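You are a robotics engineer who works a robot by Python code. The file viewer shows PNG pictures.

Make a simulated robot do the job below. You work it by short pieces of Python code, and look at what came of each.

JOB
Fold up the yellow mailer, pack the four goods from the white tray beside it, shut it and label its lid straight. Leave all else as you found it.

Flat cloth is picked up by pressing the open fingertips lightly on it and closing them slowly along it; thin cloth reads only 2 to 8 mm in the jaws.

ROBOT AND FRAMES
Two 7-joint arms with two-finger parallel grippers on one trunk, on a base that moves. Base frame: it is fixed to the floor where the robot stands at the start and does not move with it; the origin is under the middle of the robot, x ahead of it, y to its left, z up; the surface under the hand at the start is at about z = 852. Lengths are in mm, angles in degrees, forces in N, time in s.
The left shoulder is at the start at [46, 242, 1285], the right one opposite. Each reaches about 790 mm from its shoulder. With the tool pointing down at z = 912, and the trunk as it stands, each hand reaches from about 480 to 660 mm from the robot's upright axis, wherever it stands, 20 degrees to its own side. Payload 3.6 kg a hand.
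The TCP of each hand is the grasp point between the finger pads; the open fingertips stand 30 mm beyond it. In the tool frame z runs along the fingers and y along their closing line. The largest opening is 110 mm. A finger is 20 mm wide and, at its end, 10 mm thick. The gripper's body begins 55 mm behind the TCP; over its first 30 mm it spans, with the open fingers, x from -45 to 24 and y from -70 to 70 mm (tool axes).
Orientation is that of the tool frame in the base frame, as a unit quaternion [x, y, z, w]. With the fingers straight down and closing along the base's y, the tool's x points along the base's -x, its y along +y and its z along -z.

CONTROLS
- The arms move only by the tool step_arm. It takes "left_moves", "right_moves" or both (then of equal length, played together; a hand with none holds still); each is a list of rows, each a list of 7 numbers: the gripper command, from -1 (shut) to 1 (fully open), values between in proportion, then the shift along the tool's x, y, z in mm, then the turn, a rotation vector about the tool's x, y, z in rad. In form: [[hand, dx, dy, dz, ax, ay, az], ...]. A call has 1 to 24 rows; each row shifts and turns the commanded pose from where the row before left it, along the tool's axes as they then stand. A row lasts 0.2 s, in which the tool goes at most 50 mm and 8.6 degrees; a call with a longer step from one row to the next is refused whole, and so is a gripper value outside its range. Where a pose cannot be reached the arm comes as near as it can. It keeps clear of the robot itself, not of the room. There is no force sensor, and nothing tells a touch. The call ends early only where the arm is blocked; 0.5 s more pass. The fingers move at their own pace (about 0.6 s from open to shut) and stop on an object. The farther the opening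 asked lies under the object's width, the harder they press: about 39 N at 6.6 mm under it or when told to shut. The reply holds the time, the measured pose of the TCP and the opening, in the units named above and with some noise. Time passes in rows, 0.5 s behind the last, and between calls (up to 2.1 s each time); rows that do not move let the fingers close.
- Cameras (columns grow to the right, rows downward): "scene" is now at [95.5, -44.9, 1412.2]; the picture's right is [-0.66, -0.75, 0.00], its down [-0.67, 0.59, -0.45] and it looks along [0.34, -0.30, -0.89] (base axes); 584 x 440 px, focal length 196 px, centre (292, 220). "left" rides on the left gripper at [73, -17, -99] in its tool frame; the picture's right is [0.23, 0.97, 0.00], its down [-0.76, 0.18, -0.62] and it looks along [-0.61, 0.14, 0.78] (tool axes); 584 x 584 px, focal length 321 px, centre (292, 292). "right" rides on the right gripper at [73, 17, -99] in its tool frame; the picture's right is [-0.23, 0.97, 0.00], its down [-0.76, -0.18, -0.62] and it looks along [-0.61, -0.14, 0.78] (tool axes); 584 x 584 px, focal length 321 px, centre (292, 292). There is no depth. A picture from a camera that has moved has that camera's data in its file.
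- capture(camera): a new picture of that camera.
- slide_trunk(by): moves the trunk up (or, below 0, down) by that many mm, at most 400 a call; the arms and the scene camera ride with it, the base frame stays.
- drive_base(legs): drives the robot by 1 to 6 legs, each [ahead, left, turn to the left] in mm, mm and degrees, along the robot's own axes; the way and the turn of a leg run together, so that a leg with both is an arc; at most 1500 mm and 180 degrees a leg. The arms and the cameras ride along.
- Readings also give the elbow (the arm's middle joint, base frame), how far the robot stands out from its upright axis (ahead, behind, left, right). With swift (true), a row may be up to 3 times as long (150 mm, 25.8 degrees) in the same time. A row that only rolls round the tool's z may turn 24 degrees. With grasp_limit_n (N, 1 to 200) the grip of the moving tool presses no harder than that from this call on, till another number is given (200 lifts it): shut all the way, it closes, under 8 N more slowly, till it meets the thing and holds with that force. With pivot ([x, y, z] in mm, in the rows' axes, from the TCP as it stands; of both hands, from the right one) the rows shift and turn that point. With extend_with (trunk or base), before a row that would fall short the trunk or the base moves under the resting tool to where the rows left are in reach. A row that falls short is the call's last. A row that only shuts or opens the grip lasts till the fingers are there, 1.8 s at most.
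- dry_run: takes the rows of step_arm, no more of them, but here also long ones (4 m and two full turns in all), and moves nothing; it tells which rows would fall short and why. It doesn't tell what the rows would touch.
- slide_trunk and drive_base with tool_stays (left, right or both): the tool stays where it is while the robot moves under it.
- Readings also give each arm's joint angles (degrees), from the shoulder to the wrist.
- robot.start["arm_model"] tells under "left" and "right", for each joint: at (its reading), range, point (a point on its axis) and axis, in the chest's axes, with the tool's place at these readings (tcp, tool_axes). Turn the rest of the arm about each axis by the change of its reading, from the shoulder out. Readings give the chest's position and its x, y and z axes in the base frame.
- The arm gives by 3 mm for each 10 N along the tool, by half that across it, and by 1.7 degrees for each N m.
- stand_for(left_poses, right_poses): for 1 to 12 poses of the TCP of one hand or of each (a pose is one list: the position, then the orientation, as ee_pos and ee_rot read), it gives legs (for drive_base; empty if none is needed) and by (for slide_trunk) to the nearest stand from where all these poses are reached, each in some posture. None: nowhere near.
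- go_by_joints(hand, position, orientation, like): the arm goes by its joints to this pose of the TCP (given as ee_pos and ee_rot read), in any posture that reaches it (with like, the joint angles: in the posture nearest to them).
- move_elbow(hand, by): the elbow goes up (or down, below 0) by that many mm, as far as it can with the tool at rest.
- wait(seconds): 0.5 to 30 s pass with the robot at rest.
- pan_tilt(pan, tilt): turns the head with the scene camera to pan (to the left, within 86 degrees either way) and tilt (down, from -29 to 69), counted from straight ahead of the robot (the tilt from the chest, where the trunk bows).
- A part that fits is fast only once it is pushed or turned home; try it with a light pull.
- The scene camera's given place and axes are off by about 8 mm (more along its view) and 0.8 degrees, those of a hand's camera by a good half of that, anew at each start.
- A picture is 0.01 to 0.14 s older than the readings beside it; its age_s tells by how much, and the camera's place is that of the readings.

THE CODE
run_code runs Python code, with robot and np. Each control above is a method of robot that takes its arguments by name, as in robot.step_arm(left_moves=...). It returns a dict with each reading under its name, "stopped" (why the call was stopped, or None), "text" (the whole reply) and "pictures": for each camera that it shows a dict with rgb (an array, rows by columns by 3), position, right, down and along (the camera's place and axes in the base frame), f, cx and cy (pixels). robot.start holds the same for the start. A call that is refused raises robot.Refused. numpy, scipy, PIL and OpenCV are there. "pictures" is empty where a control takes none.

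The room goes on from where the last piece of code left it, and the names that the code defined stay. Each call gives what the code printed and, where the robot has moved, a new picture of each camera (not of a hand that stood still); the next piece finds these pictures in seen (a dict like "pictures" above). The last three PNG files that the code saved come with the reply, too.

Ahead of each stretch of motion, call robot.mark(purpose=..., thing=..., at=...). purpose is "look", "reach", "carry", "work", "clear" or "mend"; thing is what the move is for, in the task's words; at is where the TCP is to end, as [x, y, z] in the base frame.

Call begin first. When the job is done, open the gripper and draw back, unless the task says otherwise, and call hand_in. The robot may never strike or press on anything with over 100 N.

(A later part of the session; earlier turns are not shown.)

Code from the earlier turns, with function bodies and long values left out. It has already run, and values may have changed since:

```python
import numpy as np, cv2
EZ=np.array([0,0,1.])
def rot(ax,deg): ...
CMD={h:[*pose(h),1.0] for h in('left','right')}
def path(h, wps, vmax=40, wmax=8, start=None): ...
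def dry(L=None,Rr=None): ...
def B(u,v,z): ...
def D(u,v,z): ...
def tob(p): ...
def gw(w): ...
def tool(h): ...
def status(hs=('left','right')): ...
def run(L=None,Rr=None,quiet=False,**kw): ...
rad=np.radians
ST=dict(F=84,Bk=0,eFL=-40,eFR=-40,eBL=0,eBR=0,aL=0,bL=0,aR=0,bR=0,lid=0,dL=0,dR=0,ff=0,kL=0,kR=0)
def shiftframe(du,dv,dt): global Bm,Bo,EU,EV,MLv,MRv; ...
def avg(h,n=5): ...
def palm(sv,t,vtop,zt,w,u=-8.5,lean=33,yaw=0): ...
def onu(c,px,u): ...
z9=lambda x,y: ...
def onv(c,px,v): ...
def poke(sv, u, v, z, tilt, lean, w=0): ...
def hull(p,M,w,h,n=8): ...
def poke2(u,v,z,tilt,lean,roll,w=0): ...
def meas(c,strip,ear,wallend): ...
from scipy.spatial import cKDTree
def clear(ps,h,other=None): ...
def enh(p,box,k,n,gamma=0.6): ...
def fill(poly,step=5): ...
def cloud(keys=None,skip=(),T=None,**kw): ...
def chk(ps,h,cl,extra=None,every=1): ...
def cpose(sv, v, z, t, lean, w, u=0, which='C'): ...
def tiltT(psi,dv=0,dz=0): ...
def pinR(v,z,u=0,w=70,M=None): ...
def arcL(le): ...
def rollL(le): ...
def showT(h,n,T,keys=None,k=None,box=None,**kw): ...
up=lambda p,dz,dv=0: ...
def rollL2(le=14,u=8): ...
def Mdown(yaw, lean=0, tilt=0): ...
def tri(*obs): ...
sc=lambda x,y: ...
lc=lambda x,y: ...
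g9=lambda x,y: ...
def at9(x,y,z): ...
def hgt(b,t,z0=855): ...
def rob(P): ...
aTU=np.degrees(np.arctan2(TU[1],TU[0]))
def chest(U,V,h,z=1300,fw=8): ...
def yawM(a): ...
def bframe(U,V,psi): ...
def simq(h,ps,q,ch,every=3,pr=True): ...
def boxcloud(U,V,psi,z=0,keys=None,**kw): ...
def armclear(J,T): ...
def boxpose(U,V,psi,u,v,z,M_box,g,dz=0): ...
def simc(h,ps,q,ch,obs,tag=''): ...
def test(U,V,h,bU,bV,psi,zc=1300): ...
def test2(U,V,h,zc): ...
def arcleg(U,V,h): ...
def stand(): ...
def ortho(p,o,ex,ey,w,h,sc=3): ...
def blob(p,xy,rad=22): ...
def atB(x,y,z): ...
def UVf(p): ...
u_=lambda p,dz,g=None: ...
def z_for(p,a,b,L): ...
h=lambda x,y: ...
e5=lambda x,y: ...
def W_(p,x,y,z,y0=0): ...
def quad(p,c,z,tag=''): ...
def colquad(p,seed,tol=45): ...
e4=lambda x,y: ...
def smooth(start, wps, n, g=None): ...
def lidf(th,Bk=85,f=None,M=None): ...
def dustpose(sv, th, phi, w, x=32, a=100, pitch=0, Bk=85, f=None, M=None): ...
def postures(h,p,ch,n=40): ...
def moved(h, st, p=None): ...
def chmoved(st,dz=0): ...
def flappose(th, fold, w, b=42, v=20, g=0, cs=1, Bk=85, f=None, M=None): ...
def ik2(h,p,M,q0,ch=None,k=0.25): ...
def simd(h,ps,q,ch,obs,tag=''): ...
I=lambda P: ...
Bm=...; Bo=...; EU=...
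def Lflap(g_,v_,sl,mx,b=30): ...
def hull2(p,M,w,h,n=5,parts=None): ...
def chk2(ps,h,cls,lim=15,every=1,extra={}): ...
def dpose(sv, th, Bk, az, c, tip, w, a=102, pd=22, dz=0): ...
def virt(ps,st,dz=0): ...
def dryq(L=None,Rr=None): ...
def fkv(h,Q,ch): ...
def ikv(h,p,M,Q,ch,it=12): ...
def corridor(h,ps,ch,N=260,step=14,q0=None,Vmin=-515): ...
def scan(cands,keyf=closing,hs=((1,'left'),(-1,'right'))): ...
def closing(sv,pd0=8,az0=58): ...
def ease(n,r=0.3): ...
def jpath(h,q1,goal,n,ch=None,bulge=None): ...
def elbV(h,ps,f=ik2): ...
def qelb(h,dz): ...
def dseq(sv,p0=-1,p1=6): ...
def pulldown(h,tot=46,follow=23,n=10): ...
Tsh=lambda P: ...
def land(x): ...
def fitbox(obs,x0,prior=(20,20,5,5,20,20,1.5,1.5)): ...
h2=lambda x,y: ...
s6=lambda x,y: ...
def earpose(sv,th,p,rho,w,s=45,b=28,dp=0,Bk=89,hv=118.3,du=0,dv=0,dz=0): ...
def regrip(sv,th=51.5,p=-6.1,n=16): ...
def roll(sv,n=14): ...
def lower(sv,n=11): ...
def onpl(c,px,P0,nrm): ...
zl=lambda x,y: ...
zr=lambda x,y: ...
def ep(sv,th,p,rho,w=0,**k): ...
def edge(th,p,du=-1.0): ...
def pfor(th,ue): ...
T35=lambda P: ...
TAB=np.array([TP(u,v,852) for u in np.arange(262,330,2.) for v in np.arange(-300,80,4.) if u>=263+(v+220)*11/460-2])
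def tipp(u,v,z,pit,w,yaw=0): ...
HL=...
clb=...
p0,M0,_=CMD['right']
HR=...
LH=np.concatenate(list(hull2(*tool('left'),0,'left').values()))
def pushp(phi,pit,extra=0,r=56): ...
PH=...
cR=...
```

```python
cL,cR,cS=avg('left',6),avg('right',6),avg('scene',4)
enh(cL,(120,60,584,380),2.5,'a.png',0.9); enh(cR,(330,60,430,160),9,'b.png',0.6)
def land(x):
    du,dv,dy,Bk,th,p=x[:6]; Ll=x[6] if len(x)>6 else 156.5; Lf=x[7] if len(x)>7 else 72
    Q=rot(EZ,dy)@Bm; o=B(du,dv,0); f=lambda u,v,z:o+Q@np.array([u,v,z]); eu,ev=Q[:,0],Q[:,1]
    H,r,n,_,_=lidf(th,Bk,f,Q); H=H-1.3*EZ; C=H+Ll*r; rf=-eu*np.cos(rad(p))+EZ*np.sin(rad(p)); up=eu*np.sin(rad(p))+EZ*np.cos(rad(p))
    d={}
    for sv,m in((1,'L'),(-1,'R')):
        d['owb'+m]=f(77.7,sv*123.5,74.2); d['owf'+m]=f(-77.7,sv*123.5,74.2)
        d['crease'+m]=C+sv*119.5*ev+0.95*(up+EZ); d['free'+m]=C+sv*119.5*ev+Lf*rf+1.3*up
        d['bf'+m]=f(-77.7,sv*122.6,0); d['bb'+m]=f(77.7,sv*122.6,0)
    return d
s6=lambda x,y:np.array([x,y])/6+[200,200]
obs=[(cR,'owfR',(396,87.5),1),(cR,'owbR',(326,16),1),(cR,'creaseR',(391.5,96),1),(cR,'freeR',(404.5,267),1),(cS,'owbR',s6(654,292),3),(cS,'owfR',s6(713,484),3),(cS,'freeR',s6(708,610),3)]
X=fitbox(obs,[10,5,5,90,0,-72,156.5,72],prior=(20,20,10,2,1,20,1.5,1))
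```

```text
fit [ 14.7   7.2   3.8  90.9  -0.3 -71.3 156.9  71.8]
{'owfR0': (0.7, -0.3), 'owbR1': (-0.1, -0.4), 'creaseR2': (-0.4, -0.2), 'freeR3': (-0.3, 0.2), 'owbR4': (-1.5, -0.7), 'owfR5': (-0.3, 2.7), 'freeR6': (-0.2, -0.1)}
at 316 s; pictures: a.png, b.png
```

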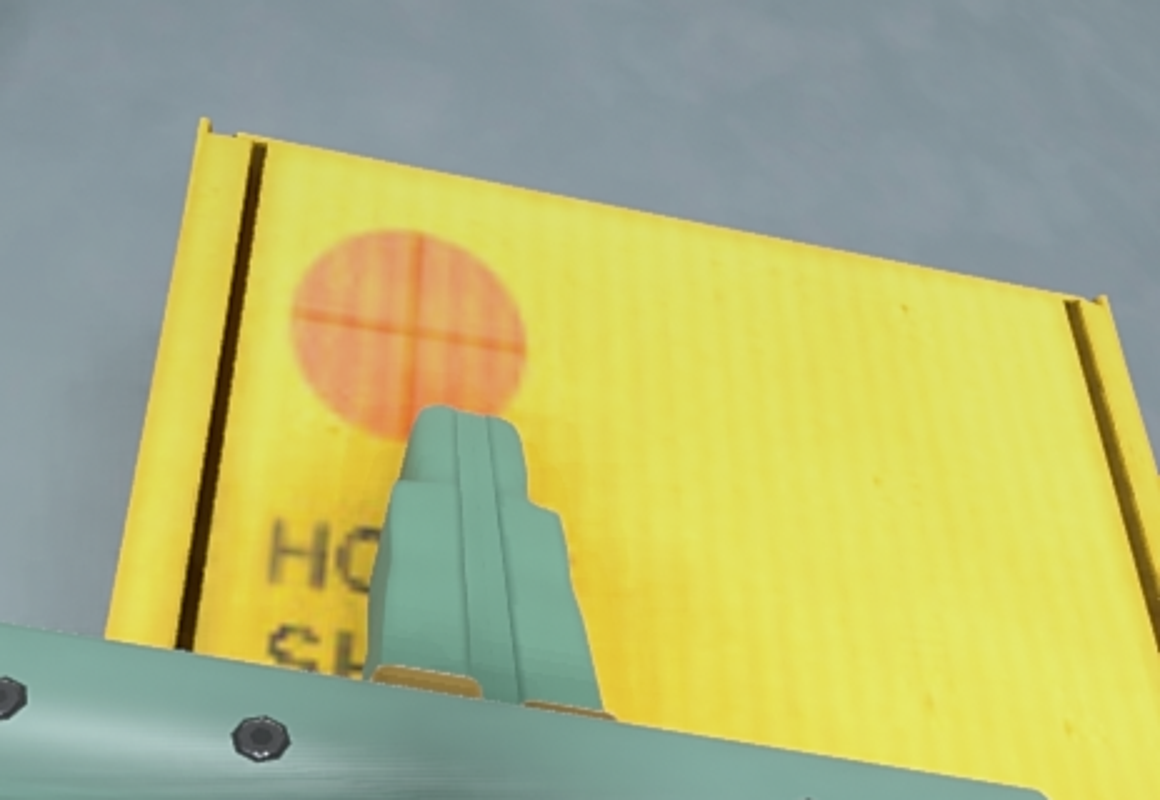

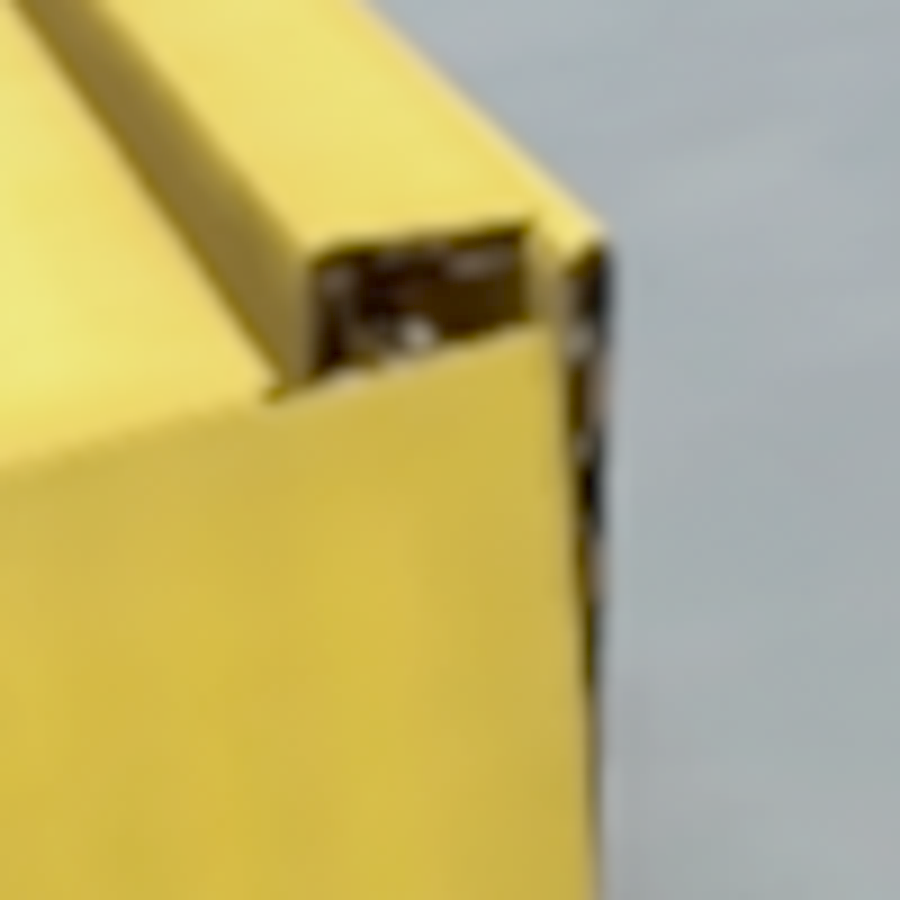

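```python
shiftframe(X[0],X[1],X[2]); LL=156.9
def pushp(phi,pit,extra=0,r=58,v=-74):
    C=np.array([-81.6,72.6]); d=np.array([-np.cos(rad(phi)),-np.sin(rad(phi))]); nf=np.array([-np.sin(rad(phi)),np.cos(rad(phi))])
    up=20*np.array([np.sin(rad(pit)),np.cos(rad(pit))]); off=max(0,-(up@nf))
    P=C+r*d+(1.35+off)*nf+[extra,0]
    return tipp(P[0],v,P[1],pit,0)
print(tob(CMD['right'][0]).round(1), tob(pushp(71.3,11,4)[0]).round(1), tob(CMD['left'][0]).round(1))
v0=tob(CMD['right'][0])[1]
PH=[tuple(CMD['right'])]+[pushp(p,pt,e,v=v0+2) for p,pt,e in((75,9,4),(80,7,4.5),(85,4.5,5),(89,2,5),(91,1,5.5),(91.5,1,6))]
PLh=path('left',[(CMD['left'][0]-4*EZ,None,None,2)])
print([tob(p[0]).round().tolist() for p in PH]); chk2(PH[-2:],'right',{'table':TAB},lim=40)
if dry(PLh,PH):
    robot.mark(purpose="work",thing="the mailer's front flap",at=[float(x) for x in PH[-1][0]])
    run(PLh,PH)
    cR=avg('right',6); enh(cR,(0,20,460,360),2.6,'b.png',0.8)
    showT('scene','c.png',I,box=(200,200,370,350),k=6,keys=['oL','oR']);
```

```text
[-126.3  -68.9   32.8] [-125.   -74.    33.6] [-30.5  65.   94.9]
[[-126.0, -69.0, 33.0], [-122.0, -67.0, 31.0], [-117.0, -67.0, 29.0], [-112.0, -67.0, 27.0], [-109.0, -67.0, 26.0], [-107.0, -67.0, 25.0], [-106.0, -67.0, 25.0]]
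0 [-107  -67   25] w 0 tbl 15 {'f+:table': 15, 'f-:table': 15, 'bar:table': 31}
1 [-106  -67   25] w 0 tbl 15 {'f+:table': 15, 'f-:table': 15, 'bar:table': 30}
dry 7 every row is in reach
left tcp [-29.9  64.8  98.7] err [ 0.7 -0.2  7.8] rd [-0.8 -0.5  8.2] ang 1.3 w 0.2 elb [  74.  228. 1061.] q [ 41  15 -65  88   7 -78 -87]
right tcp [-109.8  -65.8   25.8] err [-3.7  1.1  0.7] rd [-5.6  1.4  0.1] ang 0.4 w 0.0 elb [ -38. -373. 1026.] q [ 32  18 -84  75 -46 -78 -40]
at 317 s; pictures: scene, right, b.png, c.png
```

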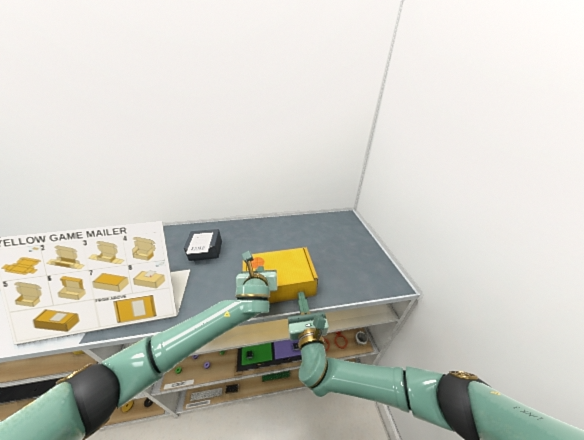

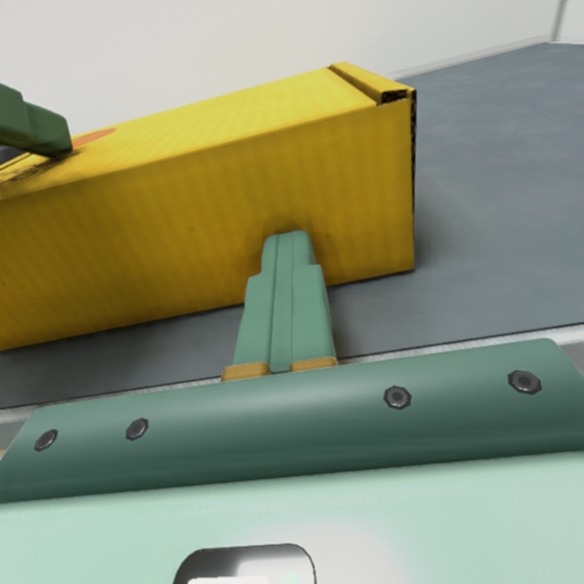

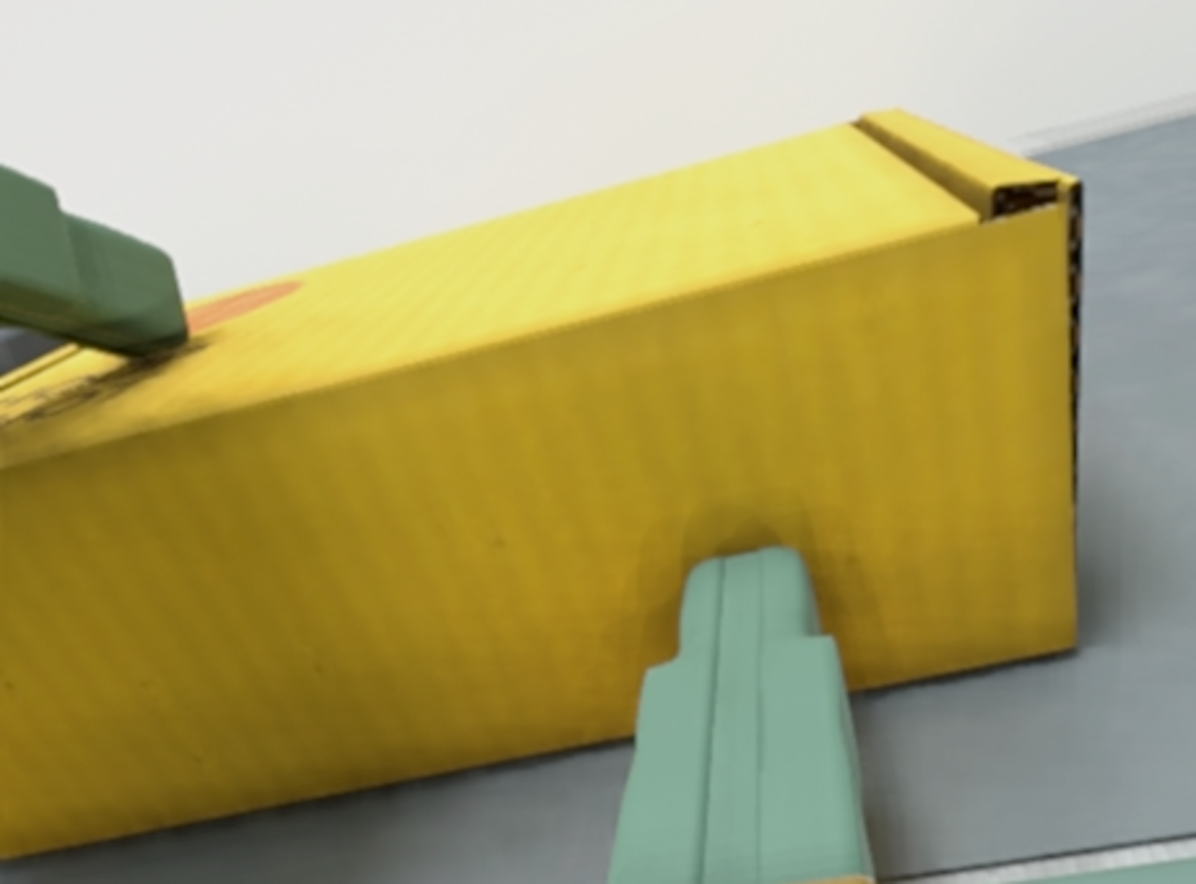

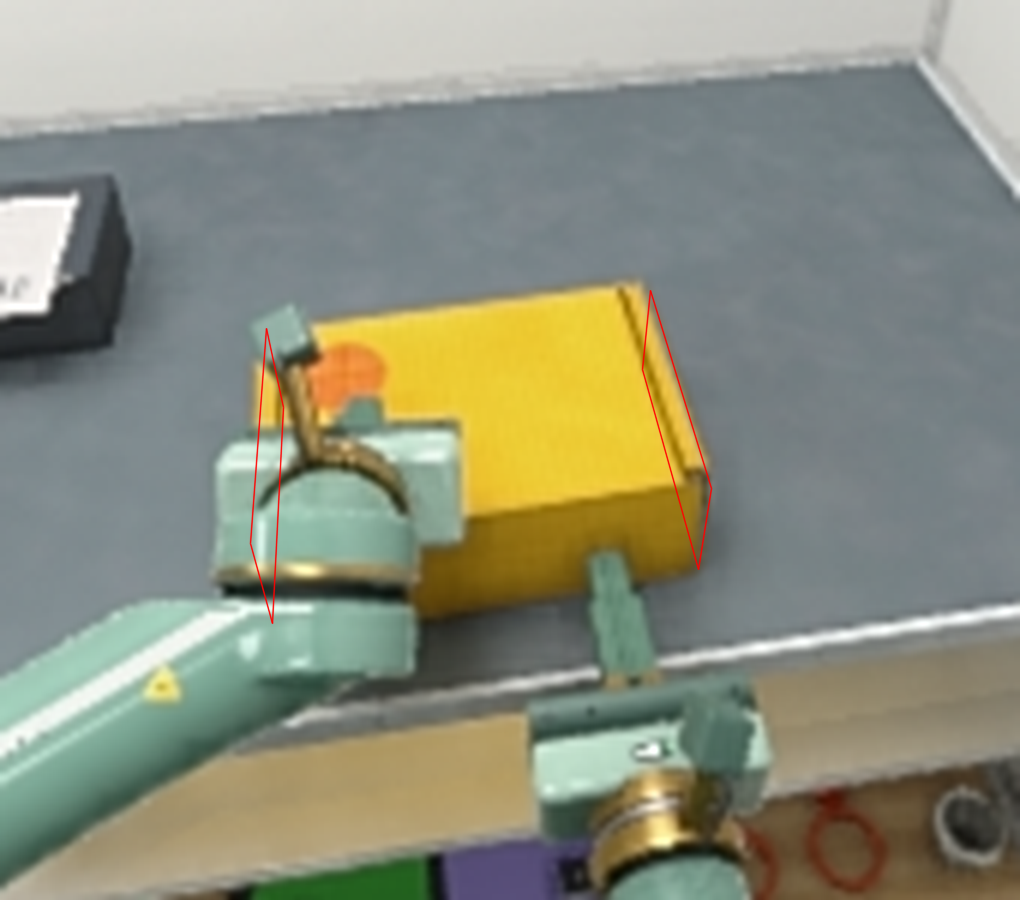

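```python
cL,cR,cS=avg('left',6),avg('right',6),avg('scene',4)
z26=lambda x,y:(x/2.6,20+y/2.6)
obs=[(cR,'owfR',z26(1079,178),1),(cR,'owbR',z26(899,109),1),(cR,'creaseR',z26(1064,204),1),(cR,'freeR',z26(1076,649),1),(cS,'owbR',s6(640,281),3),(cS,'owfR',s6(710,466),3),(cS,'freeR',s6(698,568),3)]
X=fitbox(obs,[5,3,2,91,0,-85,156.9,72],prior=(20,20,10,2,1,20,1,1))
enh(cL,(120,60,584,380),2.5,'a.png',0.9); enh(cR,(360,70,440,290),5,'b.png',0.6)
```

```text
fit [  9.8   1.5   2.3  91.1  -0.4 -83.3 156.9  72. ]
{'owfR0': (0.2, 0.9), 'owbR1': (0.2, 0.7), 'creaseR2': (-0.0, -0.1), 'freeR3': (0.1, -0.0), 'owbR4': (-0.1, -3.3), 'owfR5': (-1.2, -0.1), 'freeR6': (-0.2, -0.2)}
at 317 s; pictures: a.png, b.png
```

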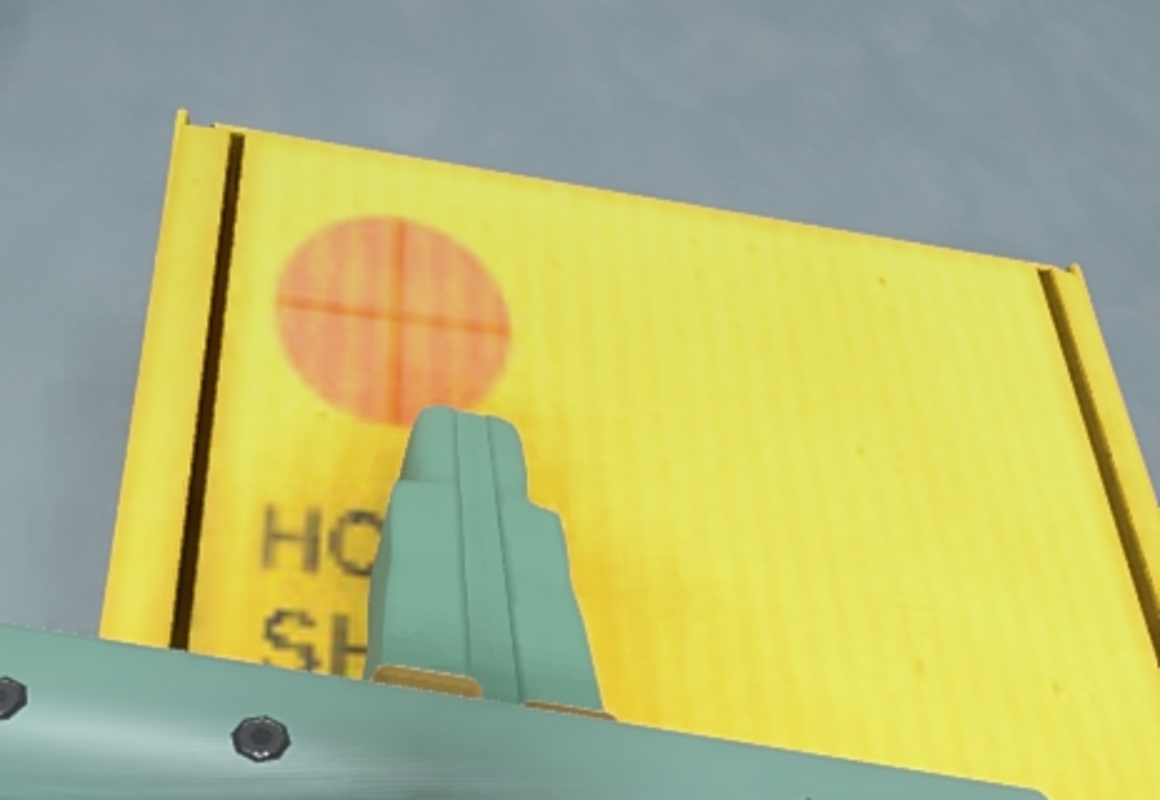

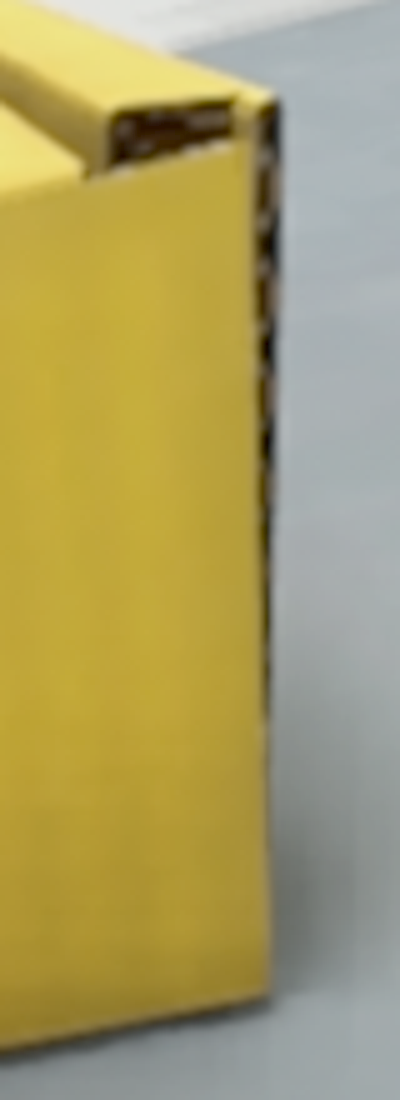

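```python
shiftframe(X[0],X[1],X[2]); print(UVf(Bo).round(1), round(np.degrees(np.arctan2(EU[1],EU[0]))-aTU,1))
ST.update(Bk=91,lid=89.3,ff=83,F=89,kL=90,kR=90,dL=90,dR=90)
def hook(v,pit,dz=0,yaw=0,over=11):
    return tipp(76.5+over*np.cos(rad(pit)),v,74.3-over*np.sin(rad(pit))+dz,pit,0,yaw)
for v,pit,yaw in((55,36,0),(70,36,0),(70,40,0),(55,36,-10),(55,40,-12),(55,45,-15),(70,45,-15)):
    print(v,pit,yaw,dryq([hook(v,pit,10,yaw),hook(v,pit,-4,yaw)],None)[:130])
for v in(20,40,55):
    k=pushp(91,1,6,v=v); print(v,dryq(None,[k])[:100], round(cKDTree(np.concatenate(list(hull2(*hook(55,38)[:2],0,'left').values()))).query(np.concatenate(list(hull2(k[0],k[1],0,'right').values())))[0].min()))
```

```text
[ 405.6 -110.1  852.2] -0.0
55 36 0 every row is in reach
70 36 0 every row is in reach
70 40 0 every row is in reach
55 36 -10 every row is in reach
55 40 -12 every row is in reach
55 45 -15 every row is in reach
70 45 -15 every row is in reach
20 every row is in reach 86
40 every row is in reach 82
55 every row is in reach 82
at 317 s; pictures: scene
```

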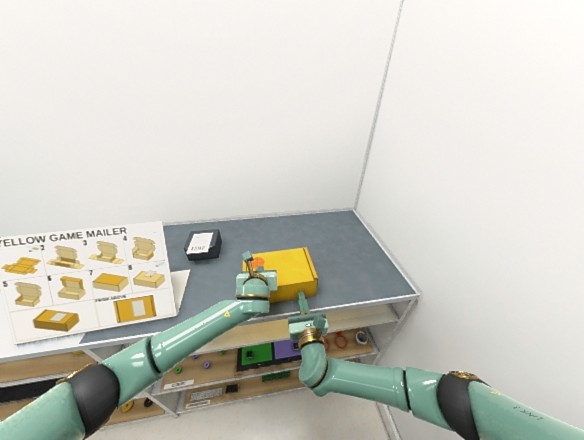

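```python
pl,Ml_,_=CMD['left']; pr_,Mr_,_=CMD['right']
Hk=hook(52,39,-1.0)
Lq=smooth((pl,Ml_,-1),[(pl+D(8,0,20),Ml_,-1),hook(52,38,20,over=-6),hook(52,39,9),Hk],9)
k=pushp(84,1,-7,v=45)
Rq=smooth((pr_,Mr_,-1),[(pr_+D(-16,8,0),Mr_,-1),(k[0]+D(-4,-22,0),k[1],-1),k],9)
clb=cloud(keys=['lid','ff','oL','B']); chk2(Lq,'left',clb,lim=15); chk2(Rq,'right',clb,lim=15,extra={'table':TAB}); print(min(round(cKDTree(hull(a[0],a[1],0,'left')).query(hull(b[0],b[1],0,'right'))[0].min()) for a,b in zip(Lq,Rq)))
if dry(Lq,Rq):
    robot.mark(purpose="mend",thing="the mailer, which slid away from the push on its flap",at=[float(x) for x in Lq[-1][0]])
    run(Lq,Rq)
    showT('right','b.png',I,keys=['ff','lid'],box=(0,0,584,400),k=2)
    showT('left','a.png',I,keys=['oL','oR','lid'],box=(0,60,584,400),k=2)
    showT('scene','c.png',I,box=(200,200,370,350),k=6,keys=['oL','oR','ff']);
```

```text
max step 26 deg 2.3
max step 22 deg 0.5
0 [-37  65  95] w 0 tbl 71 {'f+:lid': 1, 'f-:lid': 1}
1 [-32  65 107] w 0 tbl 83 {'f+:lid': 9, 'f-:lid': 9}
2 [-18  63 123] w 0 tbl 98 {}
3 [  4  59 133] w 0 tbl 107 {}
4 [ 30  55 134] w 0 tbl 108 {}
5 [ 53  52 125] w 0 tbl 99 {}
6 [ 66  52 109] w 0 tbl 83 {'f+:B': 12, 'f-:B': 12, 'f+:lid': 12, 'f-:lid': 12}
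7 [68 52 97] w 0 tbl 71 {'f+:B': 3, 'f-:B': 3, 'f+:lid': 3, 'f-:lid': 3}
8 [68 52 93] w 0 tbl 67 {'f+:lid': 1, 'f-:lid': 1, 'f+:B': 2, 'f-:B': 2}
0 [-122  -62   25] w 0 tbl 15 {'f-:ff': 3, 'f+:ff': 4, 'f+:table': 15, 'f-:table': 15}
1 [-132  -58   25] w 0 tbl 15 {'f+:ff': 13, 'f-:ff': 13, 'f+:table': 15, 'f-:table': 15}
2 [-141  -46   25] w 0 tbl 15 {'f+:table': 15, 'f-:table': 15}
3 [-143  -29   25] w 0 tbl 15 {'f+:table': 15, 'f-:table': 15}
4 [-138   -8   25] w 0 tbl 15 {}
5 [-132   14   26] w 0 tbl 15 {'f+:ff': 14, 'f-:ff': 14}
6 [-128   32   26] w 0 tbl 15 {'f+:ff': 9, 'f-:ff': 9}
7 [-126   42   26] w 0 tbl 15 {'f+:ff': 8, 'f-:ff': 8}
8 [-126   45   26] w 0 tbl 15 {'f+:ff': 7, 'f-:ff': 7}
87
dry 9 every row is in reach
left tcp [67.3 52.6 90.8] err [-0.7  0.6 -2.2] rd [-0.8 -0.8 -1.1] ang 0.1 w 0.2 elb [ 123.  143. 1114.] q [ 56   1 -63  51  17 -64 -96]
right tcp [-125.5   45.7   24.6] err [ 0.4  0.7 -1. ] rd [-1.2  0.6 -2.3] ang 0.2 w 0.0 elb [ -30. -290. 1022.] q [ 32   2 -86  63 -46 -79 -42]
at 320 s; pictures: scene, right, left, b.png, a.png, c.png
```

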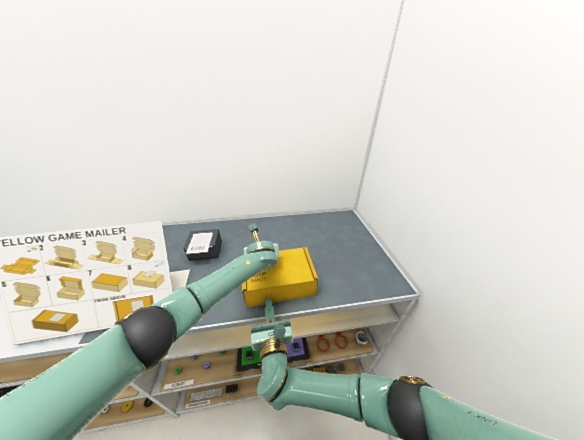

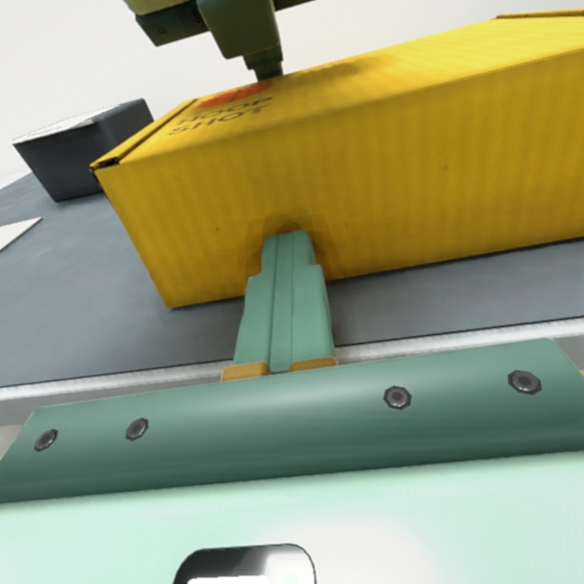

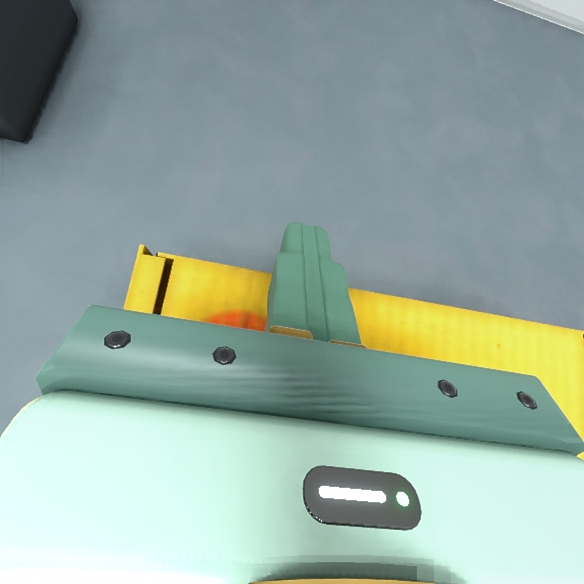

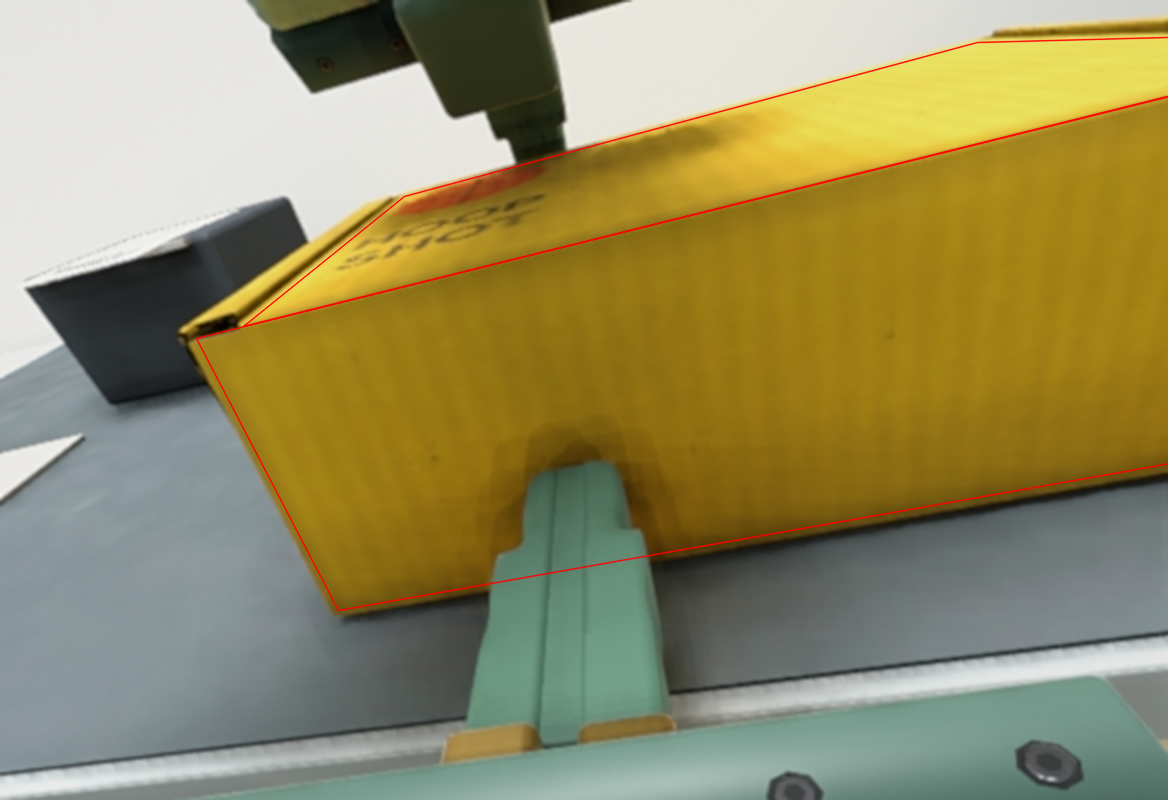

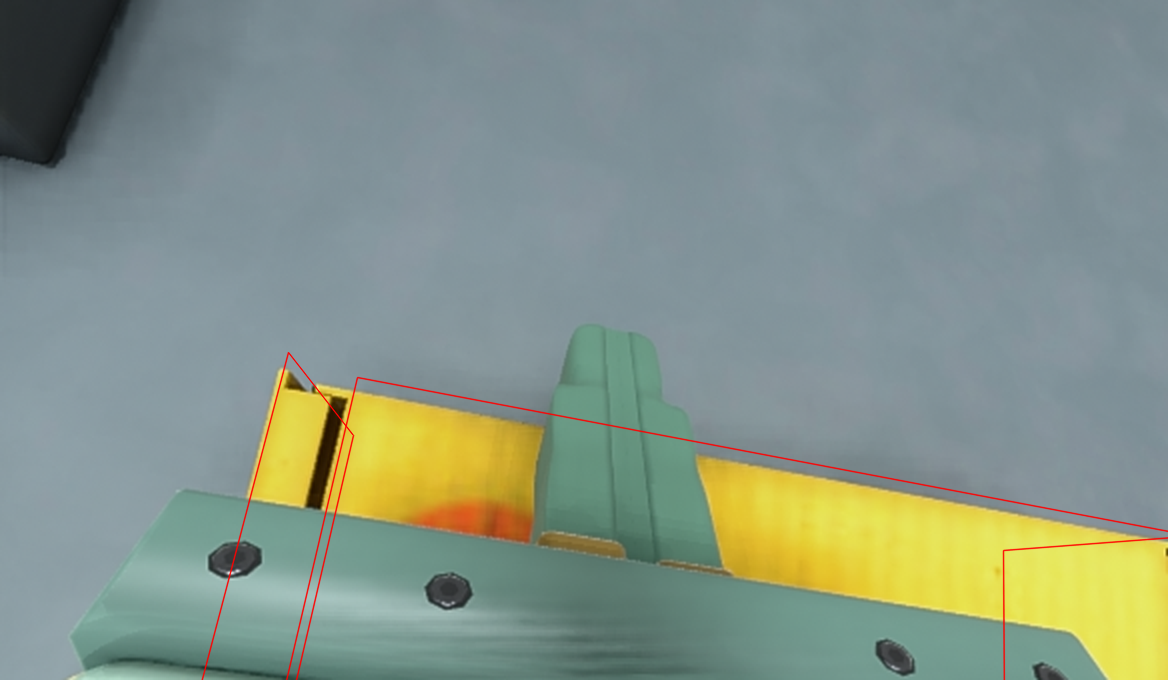

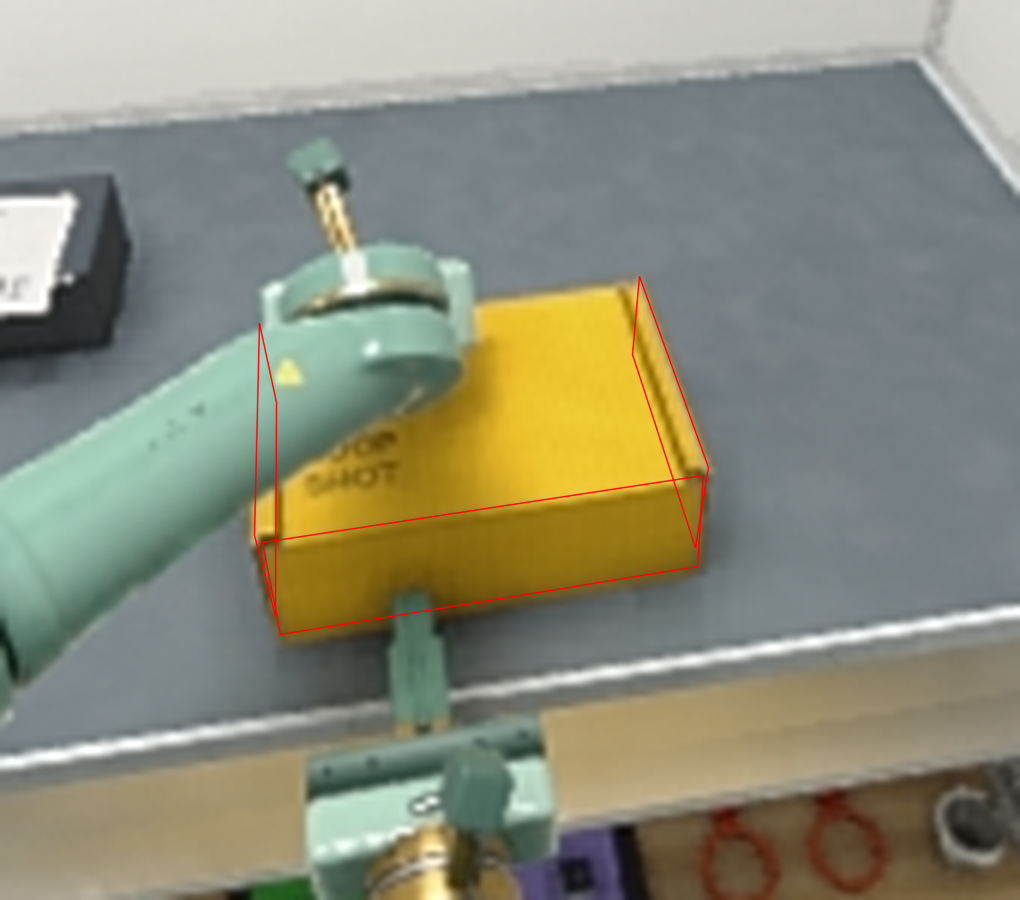

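```python
pl,Ml_,_=CMD['left']; pr_,Mr_,_=CMD['right']
Lq=path('left',[(pl-4.5*EZ,None,None,2)])
Rq=[(pr_+D(x,1.5*x/27,-0.5*x/27),Mr_,-1) for x in(5,11,17,22,25.5,27)]
robot.mark(purpose="work",thing="the mailer's front flap",at=[float(x) for x in Rq[-1][0]])
run(Lq,Rq)
cL,cR,cS=avg('left',6),avg('right',6),avg('scene',4)
enh(cR,(40,110,240,330),5,'b.png',0.7); enh(cS,(200,200,370,350),6,'c.png',1); enh(cL,(100,200,584,380),2.4,'a.png',1)
```

```text
left tcp [70.4 52.9 93.5] err [2.4 0.9 5. ] rd [2.2 0.6 6. ] ang 1.2 w 0.2 elb [ 125.  142. 1117.] q [ 57   0 -63  49  16 -63 -95]
right tcp [-108.5   49.    24.2] err [-9.7  2.5 -0.9] rd [-10.8   2.6  -1.4] ang 0.4 w 0.0 elb [ -20. -278. 1026.] q [ 34   0 -85  57 -47 -77 -40]
at 322 s; pictures: scene, right, left, b.png, c.png, a.png
```

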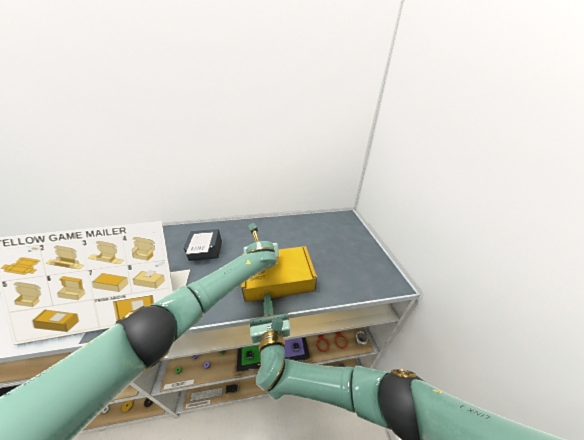

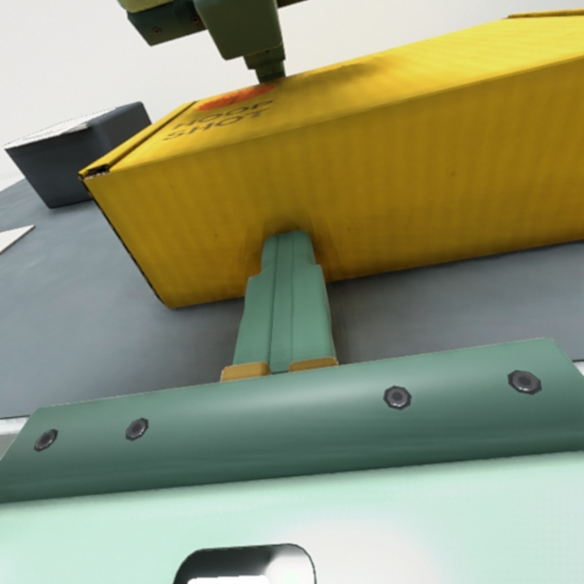

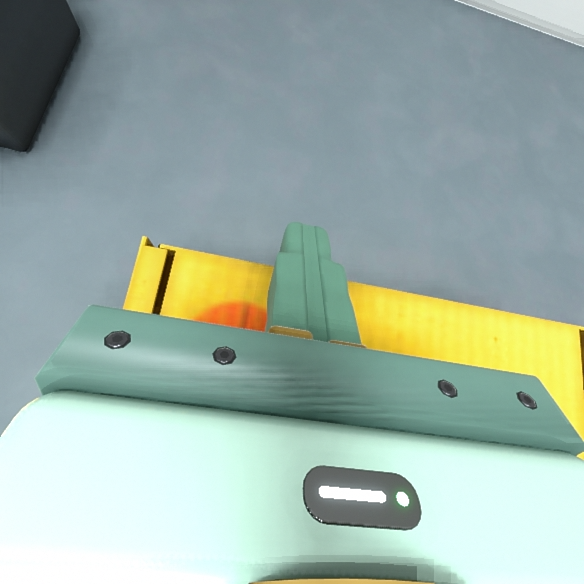

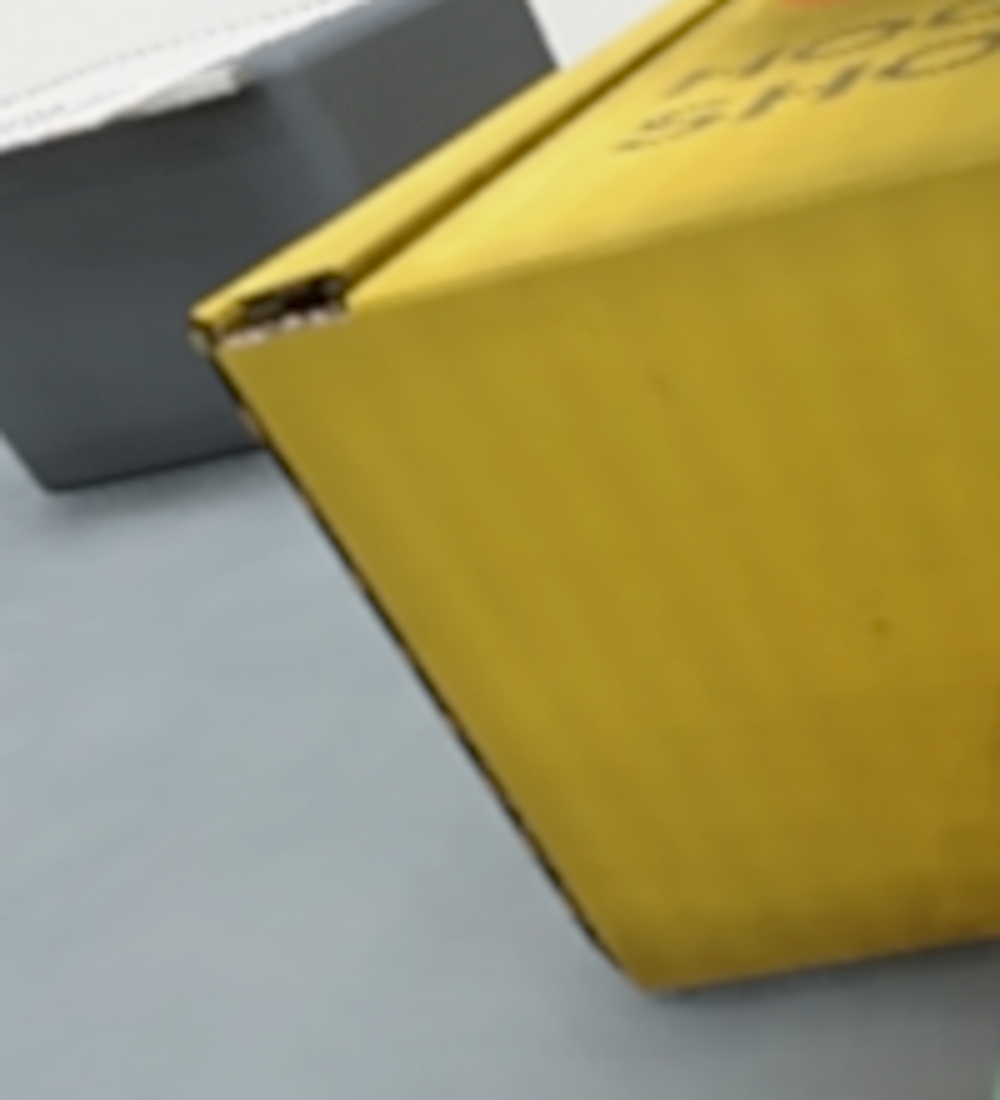

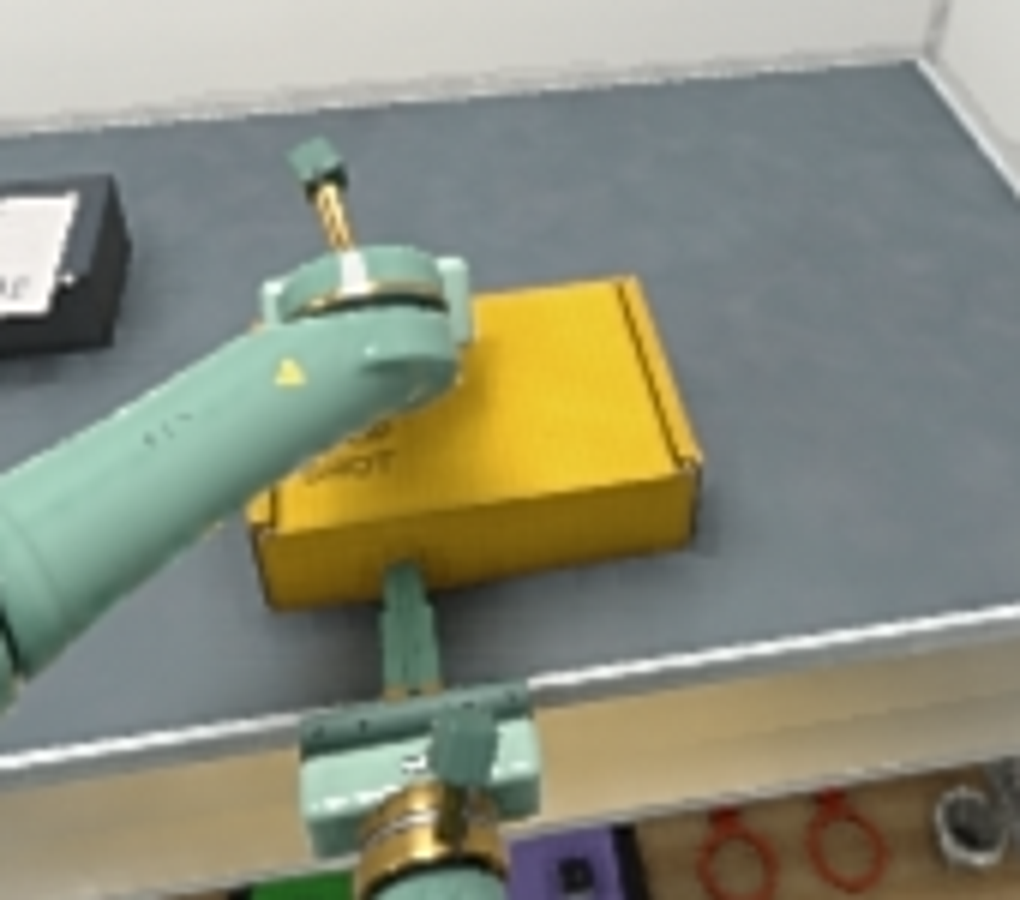

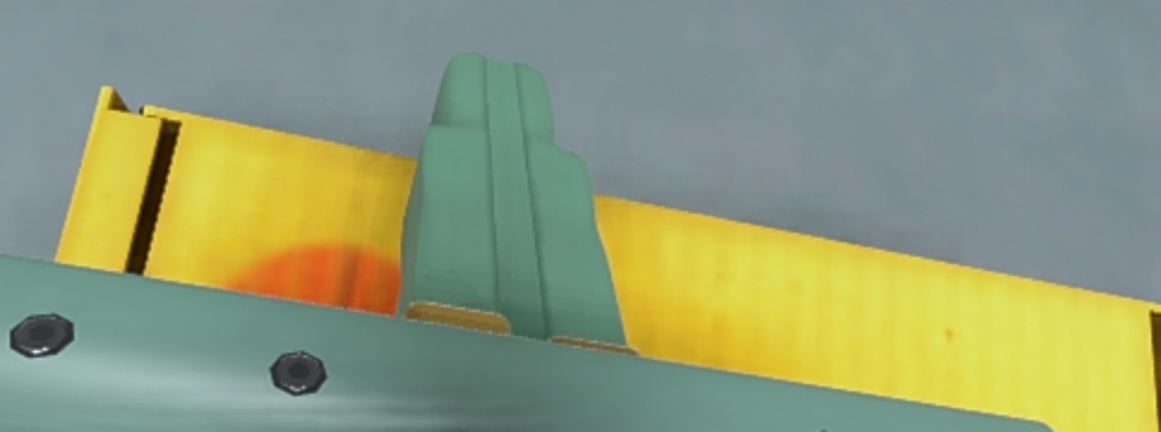

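```python
z5=lambda x,y:(40+x/5,110+y/5)
obs=[(cR,'owfL',z5(190,310),1),(cR,'creaseL',z5(215,345),1),(cR,'freeL',z5(645,992),1),(cL,'owbL',(100+103/2.4,200+86/2.4),1),
     (cS,'owbR',s6(636,276),3),(cS,'owfR',s6(703,458),3),(cS,'freeR',s6(690,546),3),(cS,'freeL',s6(271,609),3),(cS,'owfL',s6(246,526),3)]
X=fitbox(obs,[4,0,0,91,0,-90,156,72],prior=(20,20,10,2,1,20,2,1))
```

```text
fit [  4.1   1.9  -0.5  91.2  -0.2 -92.2 156.1  72. ]
{'owfL0': (0.6, 1.8), 'creaseL1': (-0.0, -0.1), 'freeL2': (-0.0, -0.1), 'owbL3': (-0.1, -0.5), 'owbR4': (0.7, -2.0), 'owfR5': (-0.4, 2.5), 'freeR6': (-2.1, 0.3), 'freeL7': (1.5, 0.9), 'owfL8': (0.8, 1.1)}
at 322 s; pictures: none, as the robot has not moved
```

```python
shiftframe(X[0],X[1],X[2]); LL=156.1; ST.update(Bk=91,lid=89.2,ff=92,F=90); print(UVf(Bo).round(1), round(np.degrees(np.arctan2(EU[1],EU[0]))-aTU,1))
cS=avg('scene',8); enh(cS,(175,220,235,270),16,'a.png',1); enh(cR,(0,85,170,225),6,'b.png',0.9)
enh(cS,(0,215,190,350),5,'c.png',1)
```

```text
[ 409.7 -108.3  852.2] -0.5
at 322 s; pictures: a.png, b.png, c.png
```

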